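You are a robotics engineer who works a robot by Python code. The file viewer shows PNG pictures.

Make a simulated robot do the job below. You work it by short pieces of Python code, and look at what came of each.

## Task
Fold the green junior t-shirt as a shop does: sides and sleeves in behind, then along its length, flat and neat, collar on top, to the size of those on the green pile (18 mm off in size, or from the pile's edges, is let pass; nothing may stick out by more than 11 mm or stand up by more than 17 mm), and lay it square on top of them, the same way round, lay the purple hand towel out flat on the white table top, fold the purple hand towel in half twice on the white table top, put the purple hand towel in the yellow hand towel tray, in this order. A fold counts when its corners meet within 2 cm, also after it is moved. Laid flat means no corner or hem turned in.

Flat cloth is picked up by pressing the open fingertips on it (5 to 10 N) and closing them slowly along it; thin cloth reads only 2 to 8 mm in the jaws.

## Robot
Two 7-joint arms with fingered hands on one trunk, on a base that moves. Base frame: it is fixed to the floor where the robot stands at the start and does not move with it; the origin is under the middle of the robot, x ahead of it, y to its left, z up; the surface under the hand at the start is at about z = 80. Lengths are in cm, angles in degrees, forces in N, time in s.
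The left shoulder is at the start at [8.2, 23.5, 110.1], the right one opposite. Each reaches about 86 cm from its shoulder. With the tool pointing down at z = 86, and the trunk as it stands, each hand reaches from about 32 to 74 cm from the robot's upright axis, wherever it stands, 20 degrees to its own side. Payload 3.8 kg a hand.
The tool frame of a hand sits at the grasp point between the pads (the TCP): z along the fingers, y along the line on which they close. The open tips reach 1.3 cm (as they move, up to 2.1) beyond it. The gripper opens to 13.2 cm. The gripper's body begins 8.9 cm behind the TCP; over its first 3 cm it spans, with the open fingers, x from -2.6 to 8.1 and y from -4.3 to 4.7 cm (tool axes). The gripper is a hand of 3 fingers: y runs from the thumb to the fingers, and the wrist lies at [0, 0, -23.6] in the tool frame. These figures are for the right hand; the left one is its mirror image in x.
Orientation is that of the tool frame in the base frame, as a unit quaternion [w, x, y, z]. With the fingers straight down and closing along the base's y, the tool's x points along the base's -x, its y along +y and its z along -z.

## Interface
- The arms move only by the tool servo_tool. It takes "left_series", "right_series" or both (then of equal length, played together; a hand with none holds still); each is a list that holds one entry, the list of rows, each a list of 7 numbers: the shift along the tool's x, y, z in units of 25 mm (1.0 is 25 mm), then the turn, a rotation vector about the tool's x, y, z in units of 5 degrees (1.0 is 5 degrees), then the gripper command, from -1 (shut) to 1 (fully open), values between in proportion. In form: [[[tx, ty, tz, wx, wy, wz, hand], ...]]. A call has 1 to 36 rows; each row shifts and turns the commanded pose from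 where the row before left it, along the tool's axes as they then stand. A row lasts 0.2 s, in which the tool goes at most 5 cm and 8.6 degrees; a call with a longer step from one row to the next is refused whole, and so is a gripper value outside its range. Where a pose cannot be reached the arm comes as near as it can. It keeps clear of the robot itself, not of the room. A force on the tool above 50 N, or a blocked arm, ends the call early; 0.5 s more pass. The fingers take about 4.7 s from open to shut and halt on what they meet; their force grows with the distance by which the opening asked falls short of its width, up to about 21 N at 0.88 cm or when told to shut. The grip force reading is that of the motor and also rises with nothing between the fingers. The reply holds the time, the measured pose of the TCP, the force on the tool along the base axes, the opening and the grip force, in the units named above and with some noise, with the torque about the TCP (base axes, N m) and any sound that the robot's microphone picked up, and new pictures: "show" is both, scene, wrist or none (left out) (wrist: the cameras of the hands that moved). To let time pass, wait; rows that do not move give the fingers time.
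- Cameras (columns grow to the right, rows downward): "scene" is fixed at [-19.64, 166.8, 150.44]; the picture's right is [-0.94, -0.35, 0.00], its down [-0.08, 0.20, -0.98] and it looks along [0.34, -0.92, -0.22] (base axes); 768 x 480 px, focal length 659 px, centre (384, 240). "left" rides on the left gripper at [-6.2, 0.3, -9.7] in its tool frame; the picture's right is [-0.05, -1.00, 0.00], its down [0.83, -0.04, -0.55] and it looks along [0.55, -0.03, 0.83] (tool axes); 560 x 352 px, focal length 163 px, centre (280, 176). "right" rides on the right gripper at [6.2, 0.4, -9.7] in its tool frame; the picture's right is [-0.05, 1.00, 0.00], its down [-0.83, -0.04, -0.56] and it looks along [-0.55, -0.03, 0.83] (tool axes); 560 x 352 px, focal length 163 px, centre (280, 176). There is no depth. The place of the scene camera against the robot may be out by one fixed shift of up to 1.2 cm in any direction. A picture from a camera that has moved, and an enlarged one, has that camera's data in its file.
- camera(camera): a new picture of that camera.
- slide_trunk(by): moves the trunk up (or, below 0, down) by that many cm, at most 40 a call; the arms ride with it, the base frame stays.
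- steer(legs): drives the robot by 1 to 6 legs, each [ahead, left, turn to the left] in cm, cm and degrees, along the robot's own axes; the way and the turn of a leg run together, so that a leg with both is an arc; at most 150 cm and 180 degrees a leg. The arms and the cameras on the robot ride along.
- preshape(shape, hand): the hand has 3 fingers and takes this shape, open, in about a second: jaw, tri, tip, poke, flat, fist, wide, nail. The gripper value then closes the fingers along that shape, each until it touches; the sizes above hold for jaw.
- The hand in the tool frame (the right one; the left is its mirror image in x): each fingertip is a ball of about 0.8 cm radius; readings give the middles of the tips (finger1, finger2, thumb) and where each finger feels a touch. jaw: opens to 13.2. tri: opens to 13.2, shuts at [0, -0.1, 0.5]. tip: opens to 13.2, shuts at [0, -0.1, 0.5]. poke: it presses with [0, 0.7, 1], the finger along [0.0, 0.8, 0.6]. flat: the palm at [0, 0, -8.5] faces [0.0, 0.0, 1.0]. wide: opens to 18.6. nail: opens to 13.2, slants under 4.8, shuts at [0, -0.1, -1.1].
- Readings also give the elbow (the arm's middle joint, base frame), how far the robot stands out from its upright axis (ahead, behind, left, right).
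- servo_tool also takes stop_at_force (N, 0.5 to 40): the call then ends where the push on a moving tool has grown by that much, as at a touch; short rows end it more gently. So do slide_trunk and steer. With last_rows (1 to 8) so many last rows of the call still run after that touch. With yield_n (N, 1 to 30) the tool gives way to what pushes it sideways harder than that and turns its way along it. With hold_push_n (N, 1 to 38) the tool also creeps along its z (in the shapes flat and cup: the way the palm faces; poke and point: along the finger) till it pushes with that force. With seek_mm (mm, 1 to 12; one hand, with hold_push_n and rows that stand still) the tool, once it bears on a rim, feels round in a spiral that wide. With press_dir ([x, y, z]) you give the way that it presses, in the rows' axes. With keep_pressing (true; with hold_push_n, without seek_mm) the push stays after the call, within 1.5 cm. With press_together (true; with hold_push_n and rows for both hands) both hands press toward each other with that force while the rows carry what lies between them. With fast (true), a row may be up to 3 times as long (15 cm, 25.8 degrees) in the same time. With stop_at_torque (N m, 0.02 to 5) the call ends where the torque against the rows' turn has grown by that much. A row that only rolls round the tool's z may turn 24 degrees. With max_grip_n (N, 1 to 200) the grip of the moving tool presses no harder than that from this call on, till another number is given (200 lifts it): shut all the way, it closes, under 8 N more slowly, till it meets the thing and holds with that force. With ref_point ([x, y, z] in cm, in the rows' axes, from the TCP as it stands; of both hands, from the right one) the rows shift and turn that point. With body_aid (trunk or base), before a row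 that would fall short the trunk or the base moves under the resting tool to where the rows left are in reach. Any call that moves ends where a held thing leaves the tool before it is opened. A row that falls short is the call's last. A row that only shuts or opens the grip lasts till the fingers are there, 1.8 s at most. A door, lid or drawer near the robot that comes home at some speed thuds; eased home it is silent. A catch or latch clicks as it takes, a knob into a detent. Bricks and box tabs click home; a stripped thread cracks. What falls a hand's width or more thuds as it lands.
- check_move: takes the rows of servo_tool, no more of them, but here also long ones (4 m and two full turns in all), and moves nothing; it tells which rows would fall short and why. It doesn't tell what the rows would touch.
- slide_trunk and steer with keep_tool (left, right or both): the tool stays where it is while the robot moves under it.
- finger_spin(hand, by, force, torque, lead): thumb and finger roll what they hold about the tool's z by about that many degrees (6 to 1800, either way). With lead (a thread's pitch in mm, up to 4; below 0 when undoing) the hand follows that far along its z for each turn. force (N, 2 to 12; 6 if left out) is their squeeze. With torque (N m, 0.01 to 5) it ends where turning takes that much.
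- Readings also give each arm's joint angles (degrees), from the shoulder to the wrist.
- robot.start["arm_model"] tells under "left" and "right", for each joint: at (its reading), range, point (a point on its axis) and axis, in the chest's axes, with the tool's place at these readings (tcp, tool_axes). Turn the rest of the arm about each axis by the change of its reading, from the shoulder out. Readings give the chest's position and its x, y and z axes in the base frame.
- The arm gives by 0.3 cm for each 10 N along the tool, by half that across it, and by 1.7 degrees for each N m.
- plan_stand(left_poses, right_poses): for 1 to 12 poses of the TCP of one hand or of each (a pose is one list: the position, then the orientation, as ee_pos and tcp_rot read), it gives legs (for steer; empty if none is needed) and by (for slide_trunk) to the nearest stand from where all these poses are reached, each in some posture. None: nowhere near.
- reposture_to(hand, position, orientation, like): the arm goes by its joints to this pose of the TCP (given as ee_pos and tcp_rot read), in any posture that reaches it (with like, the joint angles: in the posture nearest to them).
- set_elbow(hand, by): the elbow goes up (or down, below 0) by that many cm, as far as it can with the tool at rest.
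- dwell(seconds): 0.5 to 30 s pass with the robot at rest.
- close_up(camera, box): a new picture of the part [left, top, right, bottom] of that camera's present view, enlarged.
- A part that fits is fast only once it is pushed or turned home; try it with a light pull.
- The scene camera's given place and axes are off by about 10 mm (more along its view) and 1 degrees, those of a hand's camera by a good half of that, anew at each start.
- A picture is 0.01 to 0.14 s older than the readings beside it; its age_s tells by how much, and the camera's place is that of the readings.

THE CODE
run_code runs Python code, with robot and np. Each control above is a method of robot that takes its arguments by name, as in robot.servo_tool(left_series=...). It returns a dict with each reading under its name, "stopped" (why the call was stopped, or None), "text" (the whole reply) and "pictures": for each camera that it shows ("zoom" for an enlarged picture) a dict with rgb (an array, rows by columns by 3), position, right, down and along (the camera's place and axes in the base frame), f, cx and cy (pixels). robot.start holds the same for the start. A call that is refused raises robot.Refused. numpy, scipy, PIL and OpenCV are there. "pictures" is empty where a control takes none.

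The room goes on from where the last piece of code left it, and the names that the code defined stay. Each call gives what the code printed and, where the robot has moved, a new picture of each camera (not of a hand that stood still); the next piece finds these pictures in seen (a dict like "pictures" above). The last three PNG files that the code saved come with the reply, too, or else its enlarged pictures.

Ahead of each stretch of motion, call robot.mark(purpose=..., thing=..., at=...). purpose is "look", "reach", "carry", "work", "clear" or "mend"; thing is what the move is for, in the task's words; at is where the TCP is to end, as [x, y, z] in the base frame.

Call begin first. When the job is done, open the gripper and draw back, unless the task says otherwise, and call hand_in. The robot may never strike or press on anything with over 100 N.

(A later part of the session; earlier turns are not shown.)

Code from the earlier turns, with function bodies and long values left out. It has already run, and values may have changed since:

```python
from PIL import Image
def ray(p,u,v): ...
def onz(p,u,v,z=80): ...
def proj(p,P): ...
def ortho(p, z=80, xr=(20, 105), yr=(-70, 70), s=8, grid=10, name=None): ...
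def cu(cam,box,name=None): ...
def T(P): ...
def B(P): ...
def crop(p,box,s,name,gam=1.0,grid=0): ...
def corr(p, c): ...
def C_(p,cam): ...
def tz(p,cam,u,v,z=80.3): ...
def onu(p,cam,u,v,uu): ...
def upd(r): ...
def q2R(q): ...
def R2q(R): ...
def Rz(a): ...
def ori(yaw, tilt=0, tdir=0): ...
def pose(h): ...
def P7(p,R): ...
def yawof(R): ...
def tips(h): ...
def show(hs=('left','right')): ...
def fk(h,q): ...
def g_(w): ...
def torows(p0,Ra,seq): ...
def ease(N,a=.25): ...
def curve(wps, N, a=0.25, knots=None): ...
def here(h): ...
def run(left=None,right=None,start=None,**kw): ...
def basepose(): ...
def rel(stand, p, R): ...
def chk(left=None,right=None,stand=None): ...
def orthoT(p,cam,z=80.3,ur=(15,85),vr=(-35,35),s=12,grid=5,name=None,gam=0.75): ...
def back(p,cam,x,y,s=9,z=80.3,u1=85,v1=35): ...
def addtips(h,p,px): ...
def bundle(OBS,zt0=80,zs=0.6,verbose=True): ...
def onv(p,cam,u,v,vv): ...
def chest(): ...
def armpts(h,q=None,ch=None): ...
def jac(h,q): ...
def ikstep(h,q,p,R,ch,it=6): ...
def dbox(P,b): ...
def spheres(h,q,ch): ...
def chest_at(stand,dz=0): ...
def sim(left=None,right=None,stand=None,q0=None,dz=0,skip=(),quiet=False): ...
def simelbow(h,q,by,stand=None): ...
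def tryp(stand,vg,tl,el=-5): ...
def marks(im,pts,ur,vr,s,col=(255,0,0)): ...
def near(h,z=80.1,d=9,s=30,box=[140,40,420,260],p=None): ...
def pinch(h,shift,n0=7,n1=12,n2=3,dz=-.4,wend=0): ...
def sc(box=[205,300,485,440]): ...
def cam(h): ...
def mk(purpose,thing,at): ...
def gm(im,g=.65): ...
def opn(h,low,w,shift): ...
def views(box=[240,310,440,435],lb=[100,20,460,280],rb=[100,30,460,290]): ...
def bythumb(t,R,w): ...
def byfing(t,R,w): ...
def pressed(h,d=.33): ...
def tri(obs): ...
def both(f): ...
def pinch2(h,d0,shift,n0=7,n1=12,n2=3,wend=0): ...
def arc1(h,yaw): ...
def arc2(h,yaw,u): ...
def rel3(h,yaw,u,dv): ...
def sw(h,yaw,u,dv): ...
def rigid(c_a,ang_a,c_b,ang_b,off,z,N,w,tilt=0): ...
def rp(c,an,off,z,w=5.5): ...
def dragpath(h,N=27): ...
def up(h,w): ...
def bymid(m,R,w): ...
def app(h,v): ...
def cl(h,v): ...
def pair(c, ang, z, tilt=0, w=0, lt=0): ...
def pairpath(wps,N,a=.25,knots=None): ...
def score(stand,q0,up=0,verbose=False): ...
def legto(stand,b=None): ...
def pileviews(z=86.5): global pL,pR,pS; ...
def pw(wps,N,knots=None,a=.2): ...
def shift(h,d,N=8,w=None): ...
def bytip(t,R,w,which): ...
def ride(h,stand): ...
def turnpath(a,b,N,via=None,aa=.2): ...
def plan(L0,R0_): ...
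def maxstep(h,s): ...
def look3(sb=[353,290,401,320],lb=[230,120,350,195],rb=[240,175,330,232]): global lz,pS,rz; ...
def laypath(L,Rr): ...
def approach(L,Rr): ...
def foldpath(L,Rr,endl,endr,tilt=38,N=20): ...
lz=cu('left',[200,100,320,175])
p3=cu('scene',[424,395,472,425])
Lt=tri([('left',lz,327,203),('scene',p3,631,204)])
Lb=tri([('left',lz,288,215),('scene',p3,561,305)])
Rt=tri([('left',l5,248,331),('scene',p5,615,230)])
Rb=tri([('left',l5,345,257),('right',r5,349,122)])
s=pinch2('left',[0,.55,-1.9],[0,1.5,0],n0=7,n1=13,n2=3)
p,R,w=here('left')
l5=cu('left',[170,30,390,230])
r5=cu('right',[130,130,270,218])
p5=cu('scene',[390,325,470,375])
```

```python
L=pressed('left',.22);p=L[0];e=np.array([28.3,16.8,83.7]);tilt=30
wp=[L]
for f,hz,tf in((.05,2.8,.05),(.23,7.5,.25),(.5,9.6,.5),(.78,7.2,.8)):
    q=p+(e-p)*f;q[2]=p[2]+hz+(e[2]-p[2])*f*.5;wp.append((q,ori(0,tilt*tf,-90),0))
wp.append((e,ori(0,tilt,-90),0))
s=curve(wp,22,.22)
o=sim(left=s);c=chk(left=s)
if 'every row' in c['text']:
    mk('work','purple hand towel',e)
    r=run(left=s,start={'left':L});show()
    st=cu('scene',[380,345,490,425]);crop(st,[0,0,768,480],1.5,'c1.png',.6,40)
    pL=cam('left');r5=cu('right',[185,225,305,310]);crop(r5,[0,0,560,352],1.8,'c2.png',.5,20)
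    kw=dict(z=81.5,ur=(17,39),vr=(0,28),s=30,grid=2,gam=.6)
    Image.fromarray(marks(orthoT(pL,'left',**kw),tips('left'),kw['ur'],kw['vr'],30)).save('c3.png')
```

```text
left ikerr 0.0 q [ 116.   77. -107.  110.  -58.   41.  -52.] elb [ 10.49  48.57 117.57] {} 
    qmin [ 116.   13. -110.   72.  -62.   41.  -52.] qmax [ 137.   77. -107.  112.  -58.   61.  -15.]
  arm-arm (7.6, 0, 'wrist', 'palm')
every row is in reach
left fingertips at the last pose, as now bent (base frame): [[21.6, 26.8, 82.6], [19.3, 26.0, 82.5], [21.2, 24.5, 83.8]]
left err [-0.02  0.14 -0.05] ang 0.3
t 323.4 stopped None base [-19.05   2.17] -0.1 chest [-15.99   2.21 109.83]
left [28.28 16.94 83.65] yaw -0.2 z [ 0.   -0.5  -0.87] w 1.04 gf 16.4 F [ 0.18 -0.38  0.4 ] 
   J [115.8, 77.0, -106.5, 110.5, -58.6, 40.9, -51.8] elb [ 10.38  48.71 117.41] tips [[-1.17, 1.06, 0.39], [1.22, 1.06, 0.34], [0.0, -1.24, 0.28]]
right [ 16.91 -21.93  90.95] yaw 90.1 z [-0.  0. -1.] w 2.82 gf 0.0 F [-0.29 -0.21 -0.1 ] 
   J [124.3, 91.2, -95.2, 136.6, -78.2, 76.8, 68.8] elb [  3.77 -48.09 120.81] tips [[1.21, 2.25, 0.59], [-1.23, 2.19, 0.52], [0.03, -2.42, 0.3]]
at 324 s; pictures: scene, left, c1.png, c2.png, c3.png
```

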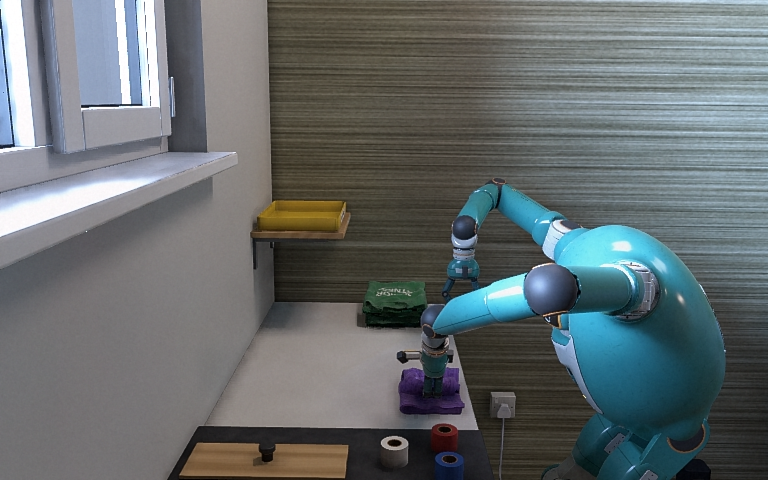

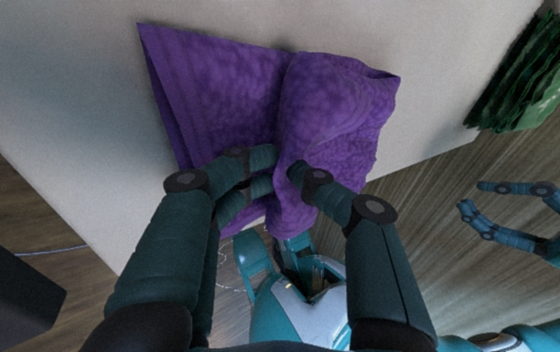

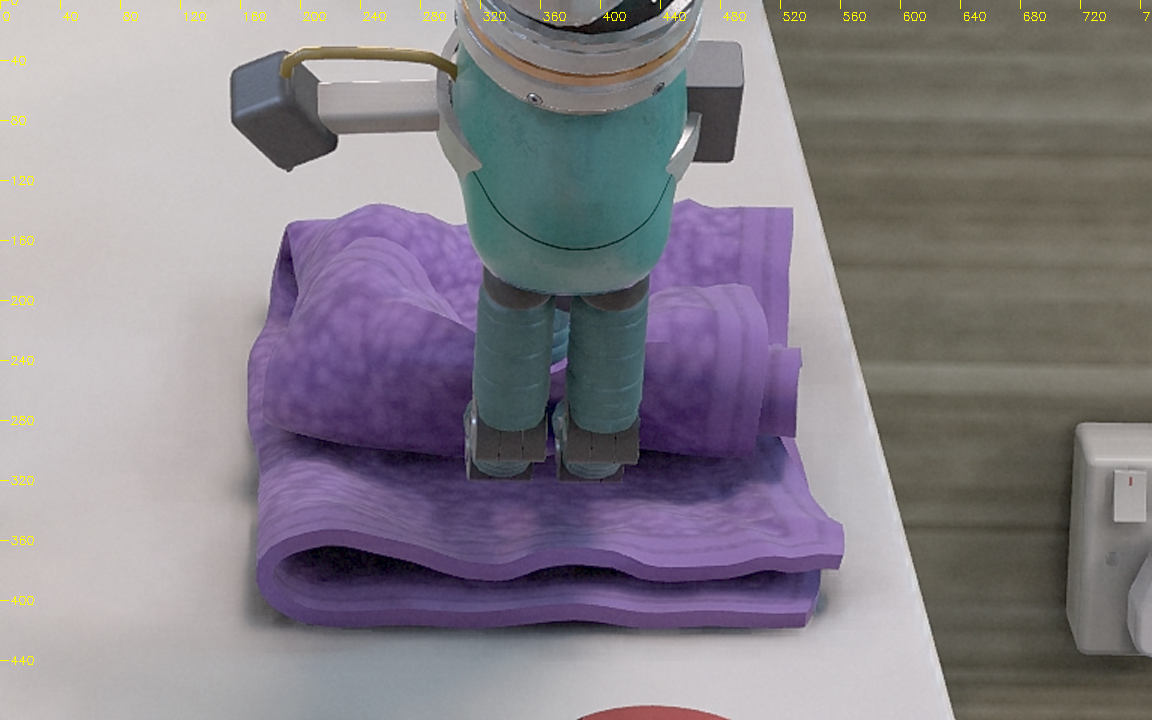

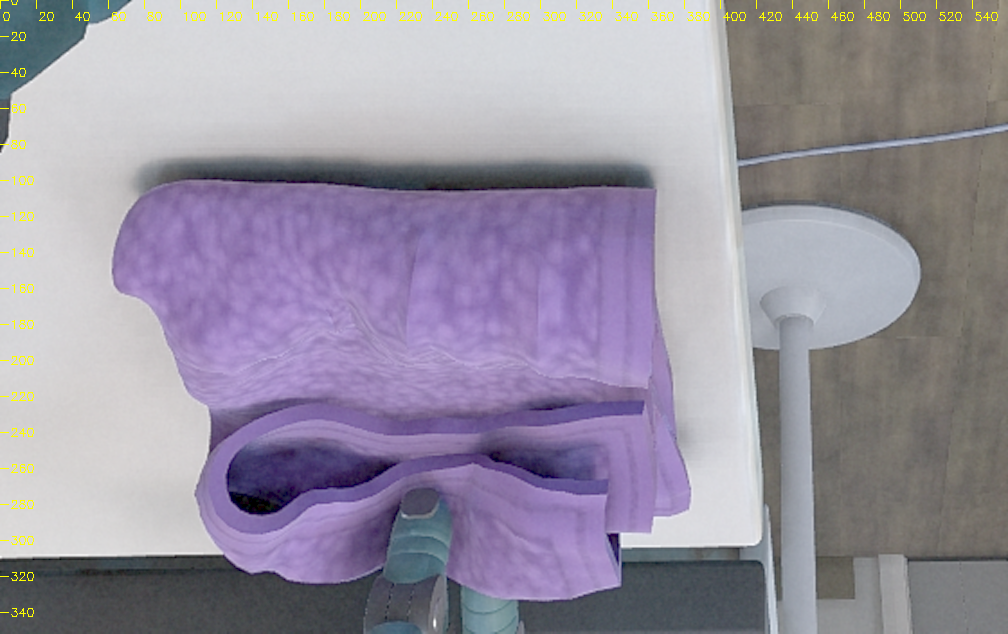

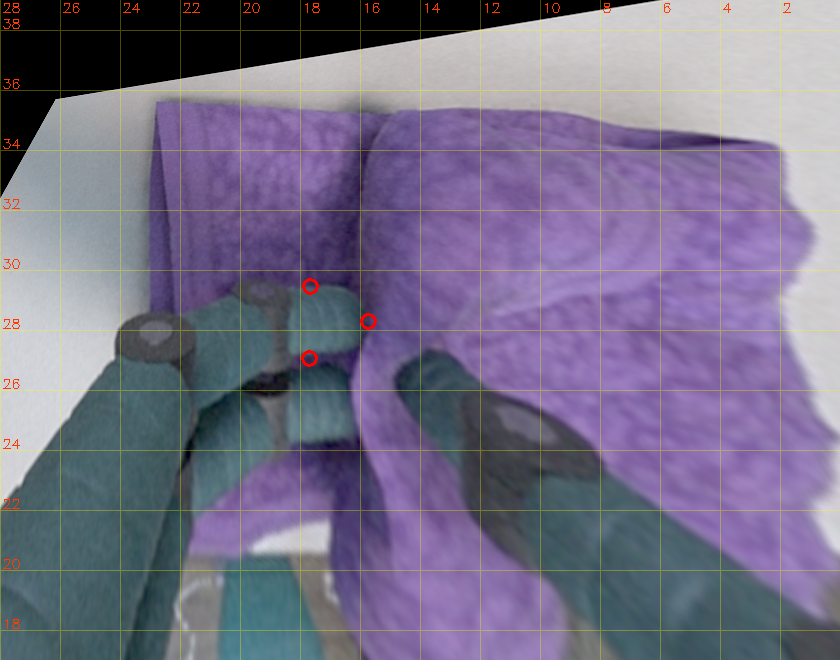

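```python
l5=cu('left',[215,120,405,260]);crop(l5,[0,0,560,352],2,'c1.png',.45,20)
l6=cu('left',[120,0,420,188]);crop(l6,[0,0,560,352],2,'c2.png',.45,20)
print('loop top near',tri([('right',r5,360,215),('scene',st,528,139)]))
print('loop bottom near on z',[tz(r5,'right',364,105,z) for z in(80.2,80.6,81)])
print('loop bottom mid on z',[tz(r5,'right',230,106,z) for z in(80.2,80.6,81)])
print('loop bottom far on z',[tz(r5,'right',110,100,z) for z in(80.2,80.6,81)])
print('FR corner',tri([('right',r5,337,270),('scene',st,497,190)]))
print('FR apex top',tri([('right',r5,344,325),('scene',st,510,212)]))
print('NR apex top',tri([('right',r5,362,295),('scene',st,533,232)]))
print('NL,FL',tz(st,'scene',537,406,80.26),tz(st,'scene',560,369,81.39))
print(T(C_(r5,'right')['position']),T(C_(l5,'left')['position']))
```

```text
loop top near (array([20.46,  7.01, 84.31]), [0.15, 0.14])
loop bottom near on z [array([20.48,  4.58, 80.2 ]), array([20.39,  3.92, 80.6 ]), array([20.31,  3.26, 81.  ])]
loop bottom mid on z [array([27.26,  4.34, 80.2 ]), array([27.03,  3.68, 80.6 ]), array([26.81,  3.03, 81.  ])]
loop bottom far on z [array([33.14,  3.51, 80.2 ]), array([32.79,  2.88, 80.6 ]), array([32.44,  2.24, 81.  ])]
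FR corner (array([22.25, 12.54, 84.48]), [0.07, 0.06])
FR apex top (array([22.22, 16.84, 85.49]), [0.1, 0.09])
NR apex top (array([21.23, 16.19, 84.35]), [0.13, 0.12])
NL,FL [21.55 22.85 80.26] [20.61 22.03 81.39]
[ 16.27 -27.41  99.62] [34.44 22.02 92.16]
at 324 s; pictures: c1.png, c2.png
```

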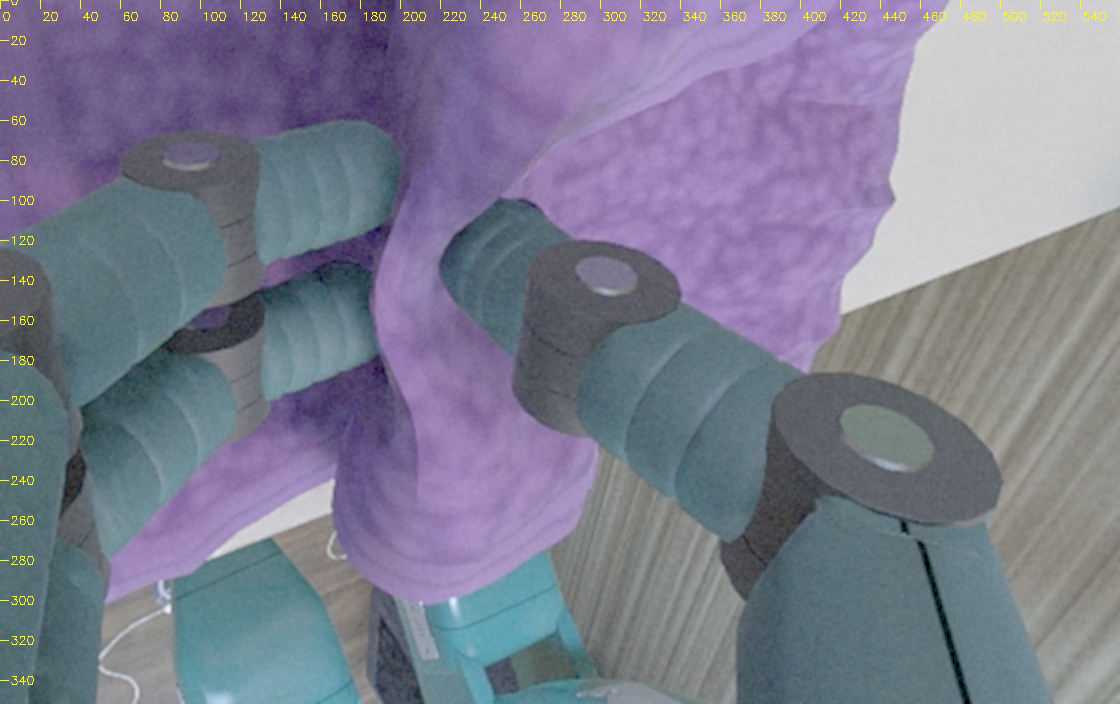

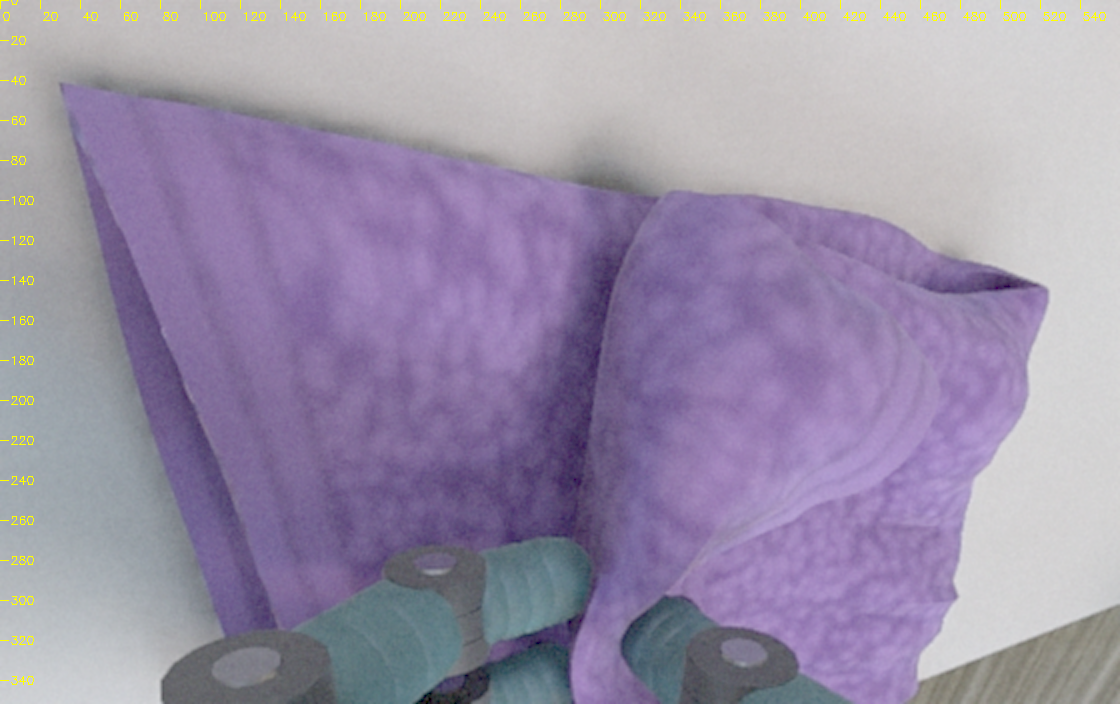

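```python
p,R,_=here('left')
s=curve([(p,R,0),(p+[0,-1.6,2.8],R,0),(p+[-.1,-2.4,2.0],R,0),(p+[-.15,-1.6,0],R,0)],10,.2)
mk('work','purple hand towel',s[-1][0])
r=run(left=s);show()
st=cu('scene',[380,345,490,425]);crop(st,[0,0,768,480],1.5,'c1.png',.6,40)
pL=cam('left');r5=cu('right',[185,225,305,310]);crop(r5,[0,0,560,352],1.8,'c2.png',.5,20)
kw=dict(z=81.5,ur=(17,39),vr=(-2,28),s=28,grid=2,gam=.6)
Image.fromarray(marks(orthoT(pL,'left',**kw),tips('left'),kw['ur'],kw['vr'],28)).save('c3.png')
```

```text
left err [ 0.01  0.01 -0.04] ang 0.1
t 326.0 stopped None base [-19.05   2.17] -0.1 chest [-16.05   2.19 110.07]
left [28.14 15.35 83.61] yaw -0.2 z [ 0.   -0.5  -0.87] w 1.04 gf 16.3 F [ 0.5  -0.08  1.6 ] 
   J [116.1, 74.7, -107.0, 110.9, -60.1, 39.3, -48.9] elb [ 11.24  47.84 117.58] tips [[-1.17, 1.06, 0.39], [1.22, 1.06, 0.34], [0.0, -1.24, 0.28]]
right [ 16.92 -21.94  90.95] yaw 90.1 z [-0.  0. -1.] w 2.82 gf 0.0 F [-0.26 -0.44  0.  ] 
   J [123.8, 90.9, -95.5, 136.5, -78.6, 76.4, 68.8] elb [  3.77 -48.09 121.  ] tips [[1.21, 2.25, 0.59], [-1.23, 2.19, 0.52], [0.03, -2.42, 0.3]]
at 326 s; pictures: scene, left, c1.png, c2.png, c3.png
```

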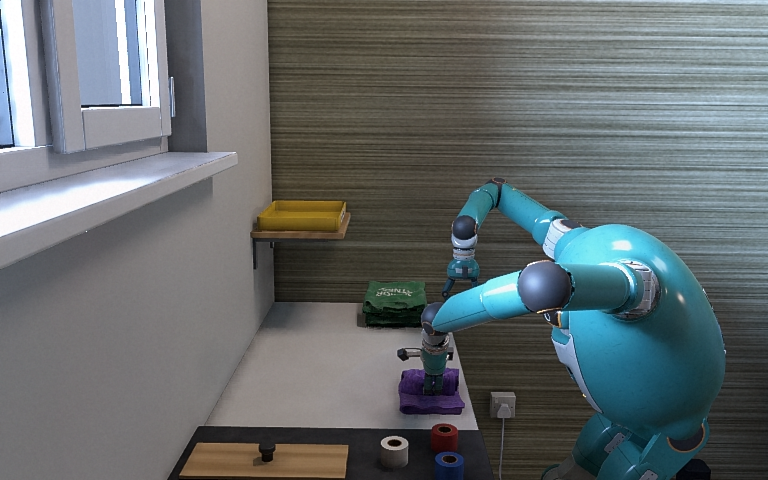

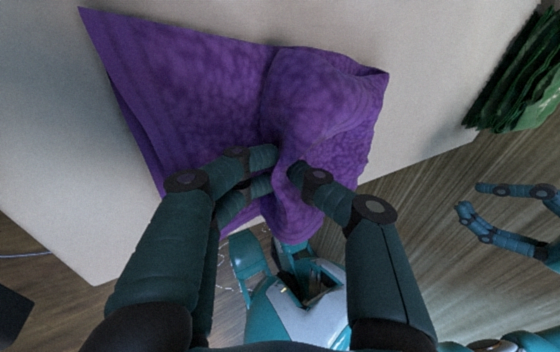

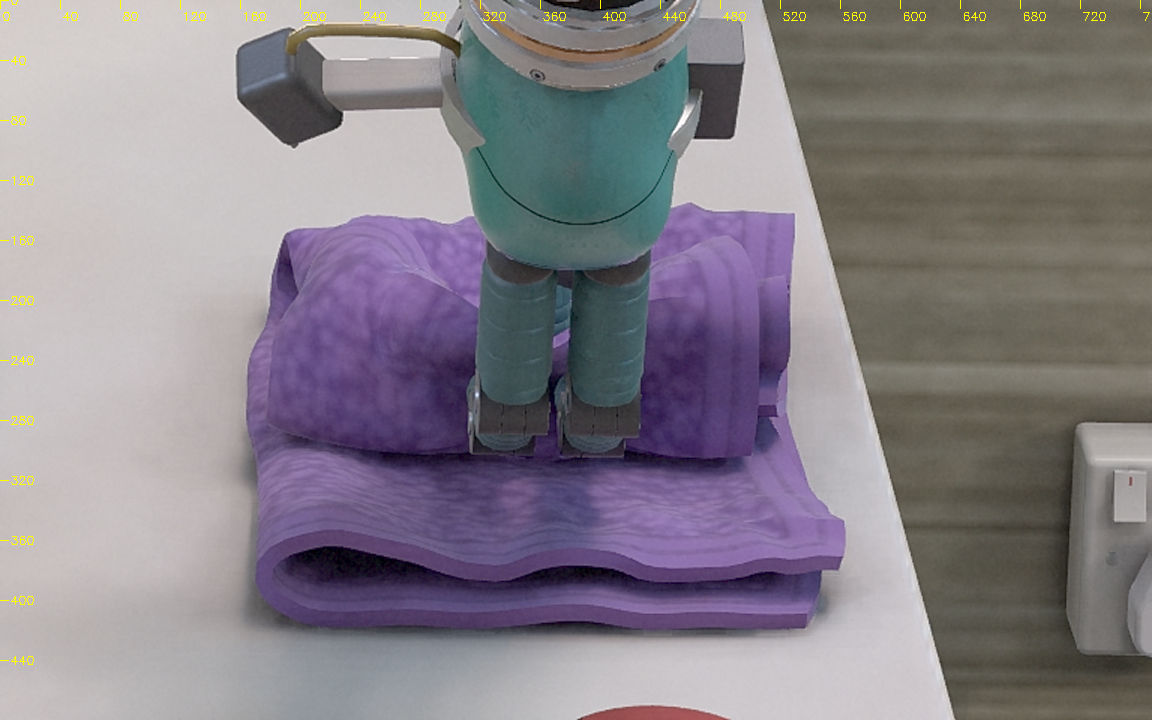

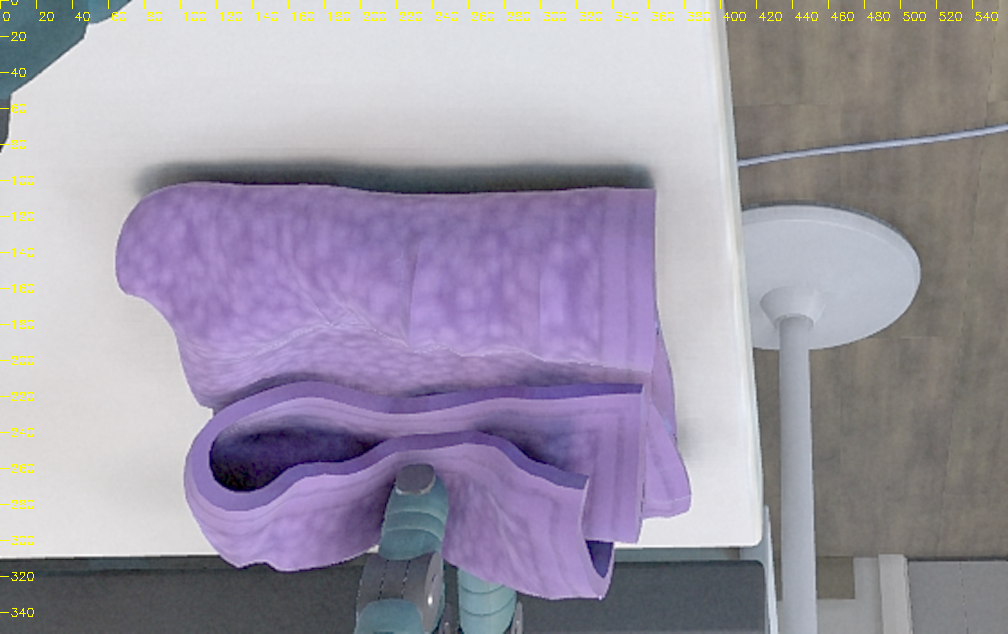

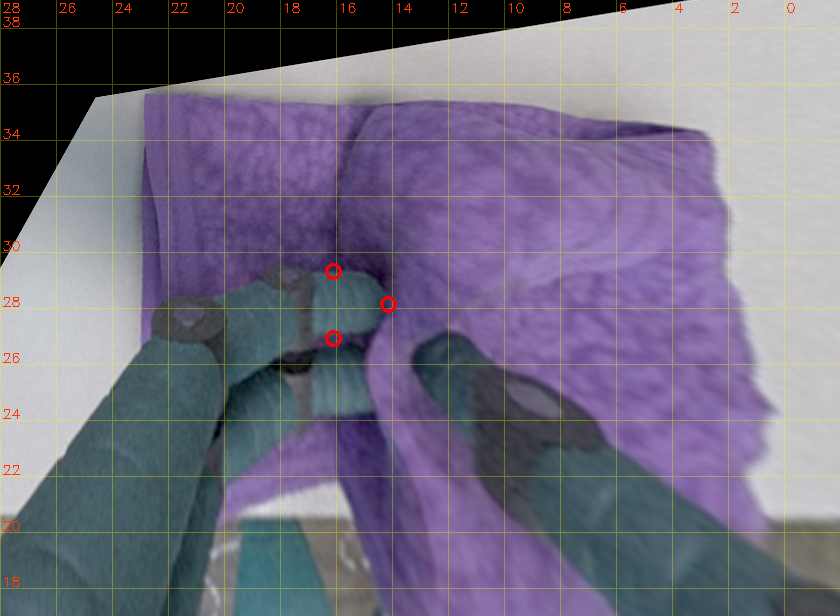

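```python
p,R,_=here('left')
top=(np.array([28.05,8.3,91.8]),ori(0,20,-90),0)
s=curve([(p,R,0),(p+[0,-1.5,4],R,0),top],9,.25)+curve([top,(np.array([28.05,11.8,89.0]),ori(0,25,-90),0),(np.array([28.1,15.5,83.9]),R,0)],11,.25)
mk('mend','purple hand towel',s[-1][0])
r=run(left=s);show()
st=cu('scene',[380,345,490,425]);crop(st,[0,0,768,480],1.5,'c1.png',.6,40)
pL=cam('left');r5=cu('right',[185,225,305,310]);crop(r5,[0,0,560,352],1.8,'c2.png',.5,20)
kw=dict(z=81.5,ur=(17,39),vr=(-2,28),s=28,grid=2,gam=.6)
Image.fromarray(marks(orthoT(pL,'left',**kw),tips('left'),kw['ur'],kw['vr'],28)).save('c3.png')
```

```text
left err [ 0.    0.01 -0.03] ang 0.6
t 330.6 stopped None base [-19.05   2.17] -0.1 chest [-15.96   2.18 109.83]
left [28.1  15.51 83.87] yaw -0.1 z [-0.01 -0.5  -0.87] w 0.99 gf 15.9 F [ 0.18 -0.38  0.2 ] 
   J [117.3, 75.1, -107.3, 110.9, -58.9, 40.3, -49.6] elb [ 11.15  47.87 117.69] tips [[-1.17, 1.06, 0.39], [1.22, 1.06, 0.34], [0.0, -1.24, 0.28]]
right [ 16.91 -21.94  90.95] yaw 90.1 z [-0.  0. -1.] w 2.82 gf 0.0 F [-0.48 -0.15  0.  ] 
   J [124.4, 91.2, -95.2, 136.6, -78.1, 76.8, 68.8] elb [  3.77 -48.1  120.79] tips [[1.21, 2.25, 0.59], [-1.23, 2.19, 0.52], [0.03, -2.42, 0.3]]
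at 331 s; pictures: scene, c1.png, c2.png, c3.png
```

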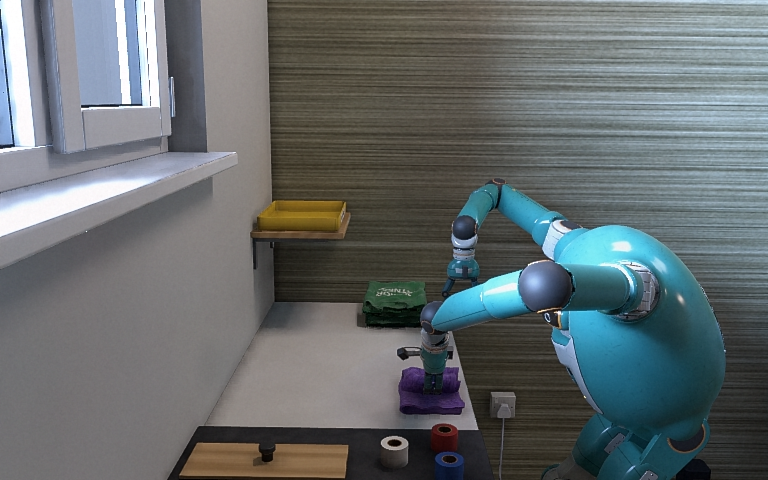

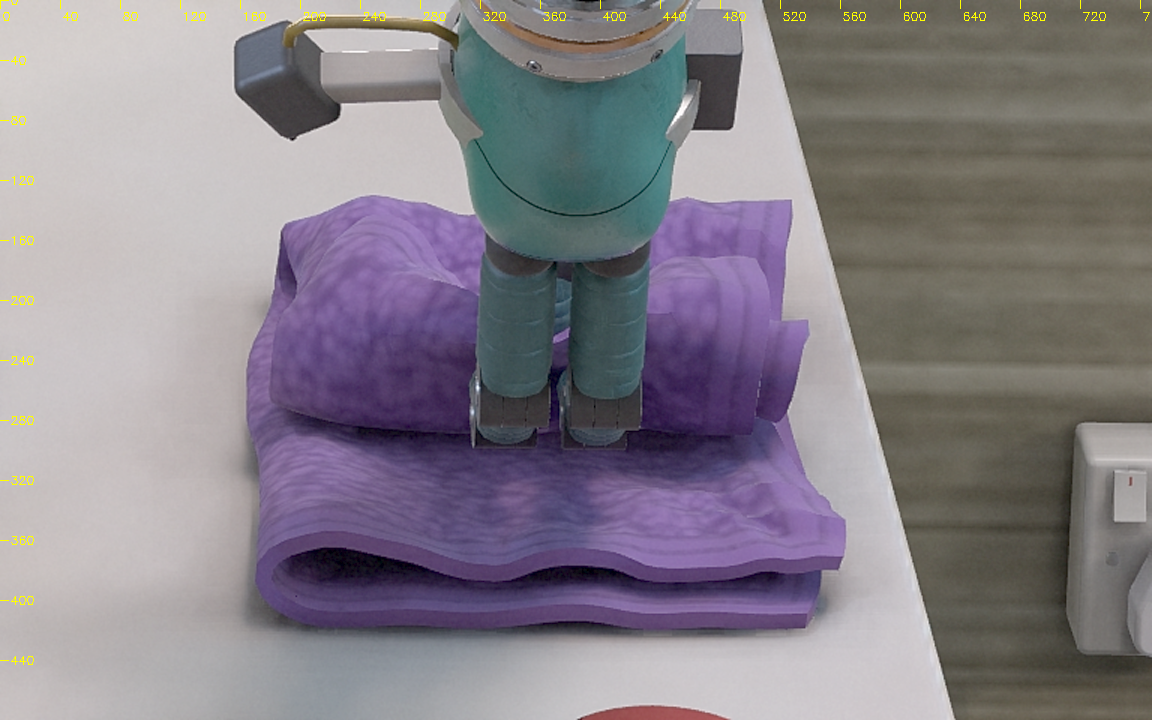

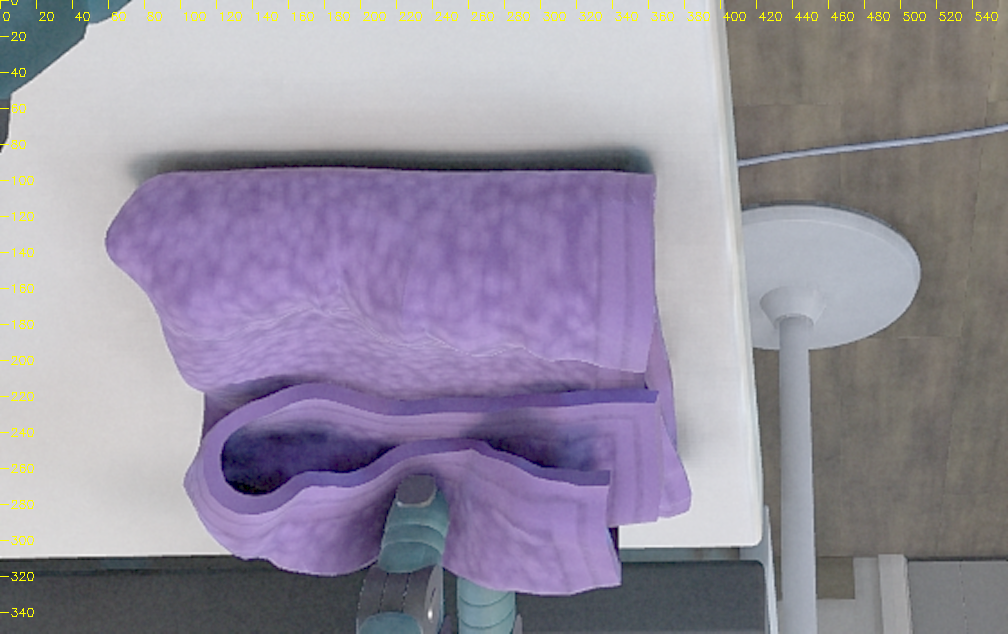

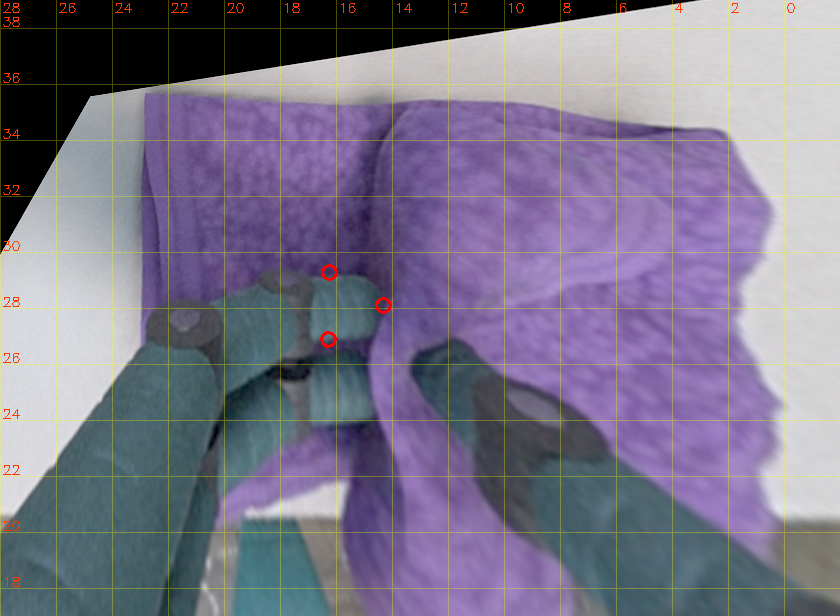

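```python
ps=cam('scene')
print('red roll top',[tz(ps,'scene',444,430,z) for z in(83,85)],'base',tz(ps,'scene',444,452,79.7))
p,R,_=here('left')
a=(np.array([28.1,15.7,85.3]),ori(0,18,-90),6.8);b=(np.array([28.1,23,86.2]),ori(0,6,-90),6.0)
s=curve([(p,R,1.0),a],11,.12)+curve([a,b],8,.25)
o=sim(left=s);c=chk(left=s)
mk('clear','purple hand towel',b[0])
r=run(left=s);show()
st=cu('scene',[380,345,490,425]);crop(st,[0,0,768,480],1.5,'c1.png',.6,40)
pL=cam('left');r5=cu('right',[185,225,305,310]);crop(r5,[0,0,560,352],1.8,'c2.png',.5,20)
kw=dict(z=82,ur=(17,39),vr=(-2,28),s=28,grid=2,gam=.6)
Image.fromarray(marks(orthoT(pL,'left',**kw),tips('left'),kw['ur'],kw['vr'],28)).save('c3.png')
```

```text
red roll top [array([26.54, 35.96, 83.  ]), array([26.91, 39.64, 85.  ])] base [26.7 39.  79.7]
left ikerr 0.0 q [ 132.   74. -116.  112.  -72.   58.  -36.] elb [ 10.78  46.21 122.54] {} 
    qmin [ 118.   70. -116.  111.  -72.   41.  -49.] qmax [ 132.   75. -107.  112.  -59.   58.  -36.]
  arm-arm (34.8, 10, 'palm', 'palm')
every row is in reach
left fingertips at the last pose, as now bent (base frame): [[19.3, 32.5, 85.7], [17.0, 31.7, 85.8], [18.9, 30.1, 86.0]]
left err [-0.05  0.01  0.02] ang 0.4
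t 334.8 stopped None base [-19.05   2.17] -0.1 chest [-16.02   2.2  109.94]
left [28.05 23.01 86.22] yaw 0.2 z [ 0.01 -0.11 -0.99] w 6.06 gf 0.1 F [ 0.28 -0.1   0.2 ] 
   J [131.3, 74.1, -116.2, 112.4, -72.0, 57.7, -35.3] elb [ 10.71  46.35 122.51] tips [[-1.17, 3.8, 0.62], [1.18, 3.93, 0.52], [0.04, -3.88, 0.47]]
right [ 16.92 -21.93  90.95] yaw 90.1 z [-0.  0. -1.] w 2.82 gf 0.0 F [-0.29 -0.21 -0.1 ] 
   J [124.1, 91.1, -95.3, 136.6, -78.3, 76.6, 68.8] elb [  3.79 -48.1  120.9 ] tips [[1.21, 2.25, 0.59], [-1.23, 2.19, 0.52], [0.03, -2.42, 0.3]]
at 335 s; pictures: scene, left, c1.png, c2.png, c3.png
```

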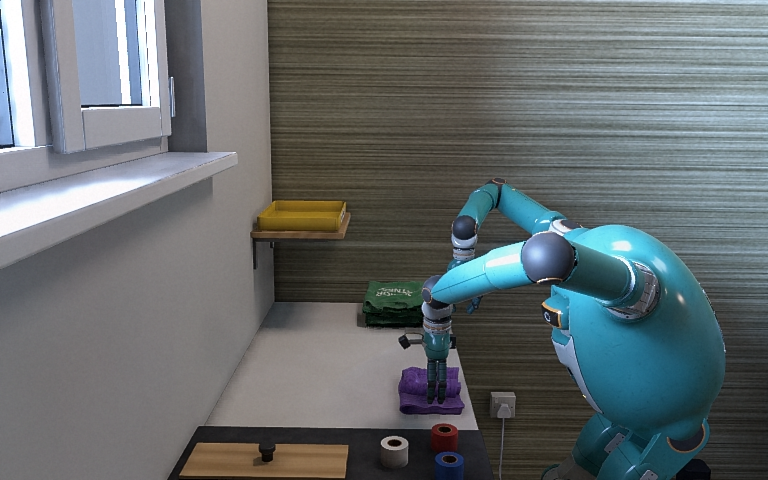

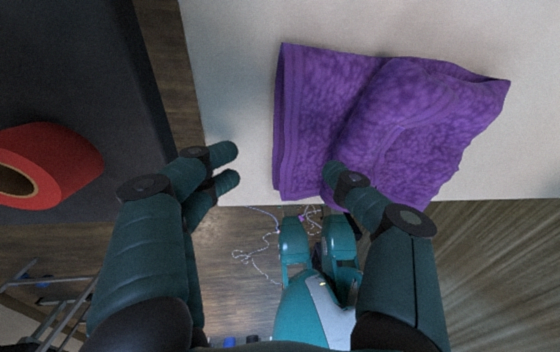

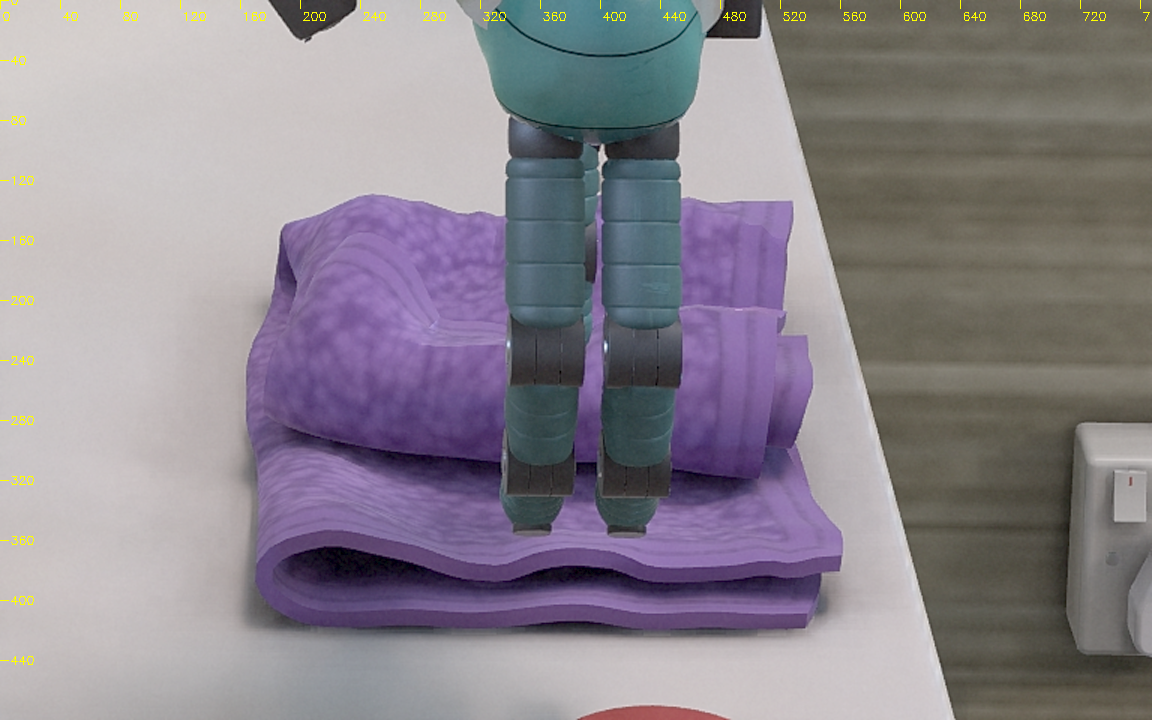

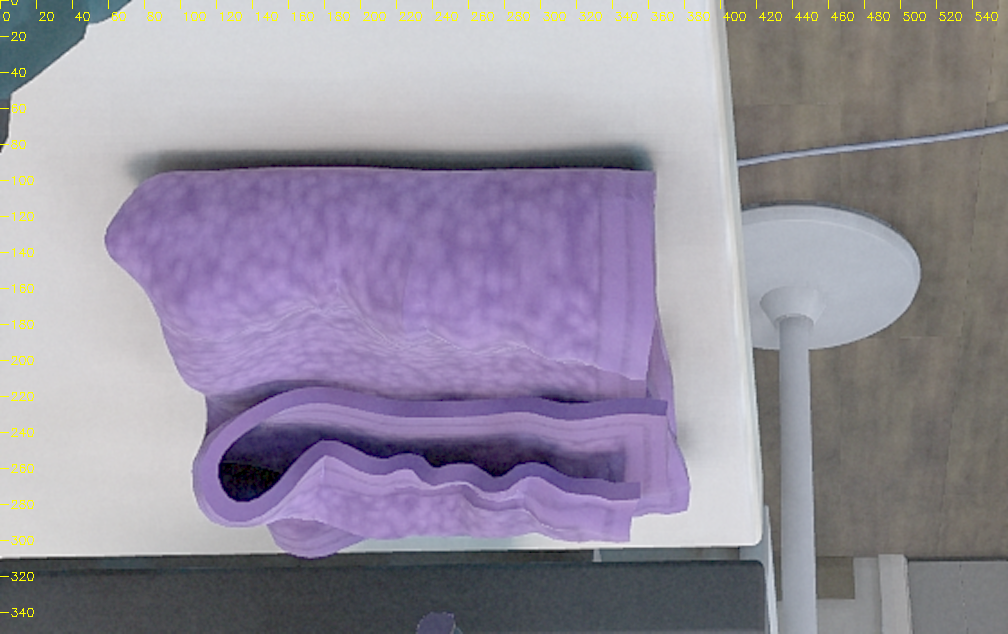

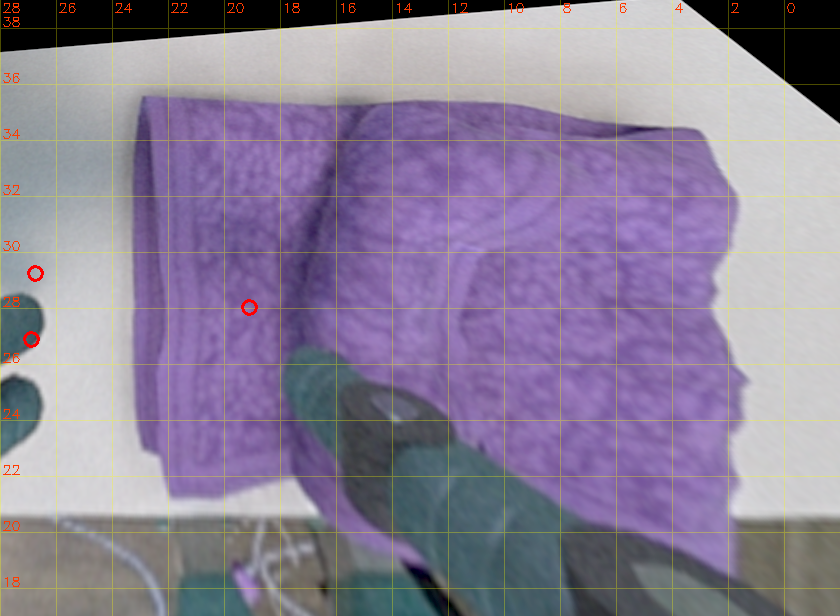

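```python
l5=cu('left',[310,40,530,215]);crop(l5,[0,0,560,352],2,'c1.png',.4,20)
print('inner corner',tri([('right',r5,355,272),('scene',st,524,208)]))
print('kink',tri([('right',r5,180,252),('scene',st,292,217)]))
for nm,(x,y) in [('outer edge mid',(210,228)),('inner edge mid',(210,260)),('valley',(210,215)),('loop top',(210,185))]:
    print(nm,[tz(r5,'right',x,y,z) for z in(82.5,83.5,84.5)])
```

```text
inner corner (array([21.34, 13.62, 84.2 ]), [0.16, 0.15])
kink (array([30.68, 12.68, 83.36]), [0.25, 0.22])
outer edge mid [array([29.39, 12.14, 82.5 ]), array([28.63,  9.83, 83.5 ]), array([27.86,  7.52, 84.5 ])]
inner edge mid [array([30.26, 16.06, 82.5 ]), array([29.44, 13.53, 83.5 ]), array([28.62, 10.99, 84.5 ])]
valley [array([29.07, 10.67, 82.5 ]), array([28.32,  8.45, 83.5 ]), array([27.58,  6.22, 84.5 ])]
loop top [array([28.38,  7.52, 82.5 ]), array([27.67,  5.48, 83.5 ]), array([26.96,  3.44, 84.5 ])]
at 335 s; pictures: c1.png
```

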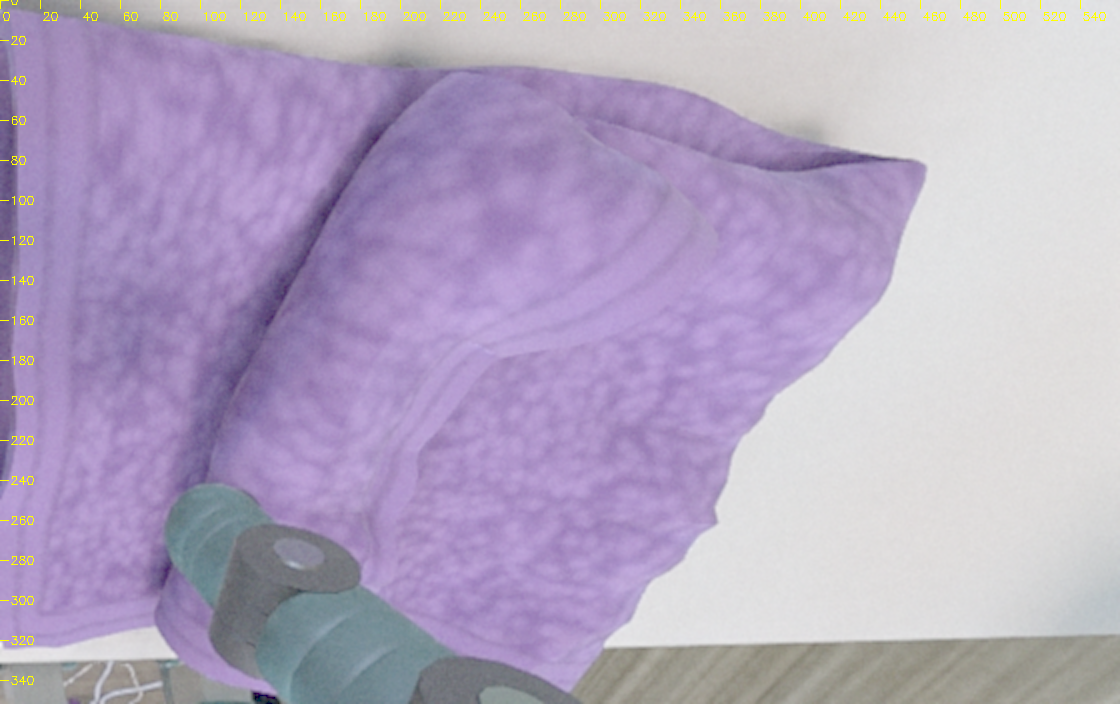

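```python
print('mouth top',tri([('right',r5,135,288),('scene',st,248,156),('left',l5,352,125)]))
RP=ori(0,22,90);w=7.5
P=lambda u,v,z:bythumb([u,v,z],RP,w)
a=bythumb([29.8,14,88.8],ori(0,10,90),7);b=P(31.2,8.8,86.8);c_=P(31.2,9.2,83.9)
s1=curve([here('left'),a,b,c_],12,.22)
s2=curve([c_,P(31.2,13.5,83.8),P(31.1,17.5,84.6),P(31,20.5,85.2),P(31,23,85.6)],14,.2)
o=sim(left=s1+s2);c=chk(left=s1+s2)
mk('mend','purple hand towel',s2[-1][0])
r=run(left=s1+s2);show();print(tips('left'))
st=cu('scene',[380,345,490,425]);crop(st,[0,0,768,480],1.5,'c1.png',.6,40)
pL=cam('left');r5=cu('right',[185,225,305,310]);crop(r5,[0,0,560,352],1.8,'c2.png',.5,20)
kw=dict(z=82,ur=(17,39),vr=(-2,30),s=26,grid=2,gam=.6)
Image.fromarray(marks(orthoT(pL,'left',**kw),tips('left'),kw['ur'],kw['vr'],26)).save('c3.png')
```

```text
mouth top (array([32.51, 11.53, 85.46]), [0.21, 0.26, 0.65])
left ikerr 0.0 q [ 138.   57. -124.  103.  -78.   75.  -28.] elb [ 14.96  38.08 125.25] {} 
    qmin [ 132.   37. -124.   91.  -78.   59.  -35.] qmax [ 139.   73. -115.  112.  -68.   80.  -20.]
  arm-arm (22.0, 8, 'fore', 'wrist')
every row is in reach
left fingertips at the last pose, as now bent (base frame): [[19.7, 40.0, 88.5], [17.4, 39.2, 88.7], [21.0, 32.9, 85.7]]
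left err [-0.02  0.03 -0.01] ang 0.2
t 340.2 stopped None base [-19.05   2.17] -0.1 chest [-16.03   2.21 109.98]
left [30.98 27.15 87.68] yaw 0.2 z [-0.    0.37 -0.93] w 7.58 gf 0.1 F [ 0.12 -0.26 -0.2 ] 
   J [138.0, 57.4, -124.2, 103.0, -77.5, 75.0, -27.8] elb [ 14.94  38.17 125.2 ] tips [[-1.2, 4.54, 0.63], [1.21, 4.5, 0.51], [-0.08, -4.63, 0.52]]
right [ 16.91 -21.95  90.98] yaw 90.1 z [-0.  0. -1.] w 2.82 gf 0.0 F [-0.62  0.33  0.1 ] 
   J [124.1, 91.1, -95.4, 136.5, -78.4, 76.6, 68.8] elb [  3.79 -48.1  120.9 ] tips [[1.21, 2.25, 0.59], [-1.23, 2.19, 0.52], [0.03, -2.42, 0.3]]
[[32.17 31.6  88.79]
 [29.76 31.51 88.88]
 [31.08 23.05 85.47]]
at 340 s; pictures: scene, left, c1.png, c2.png, c3.png
```

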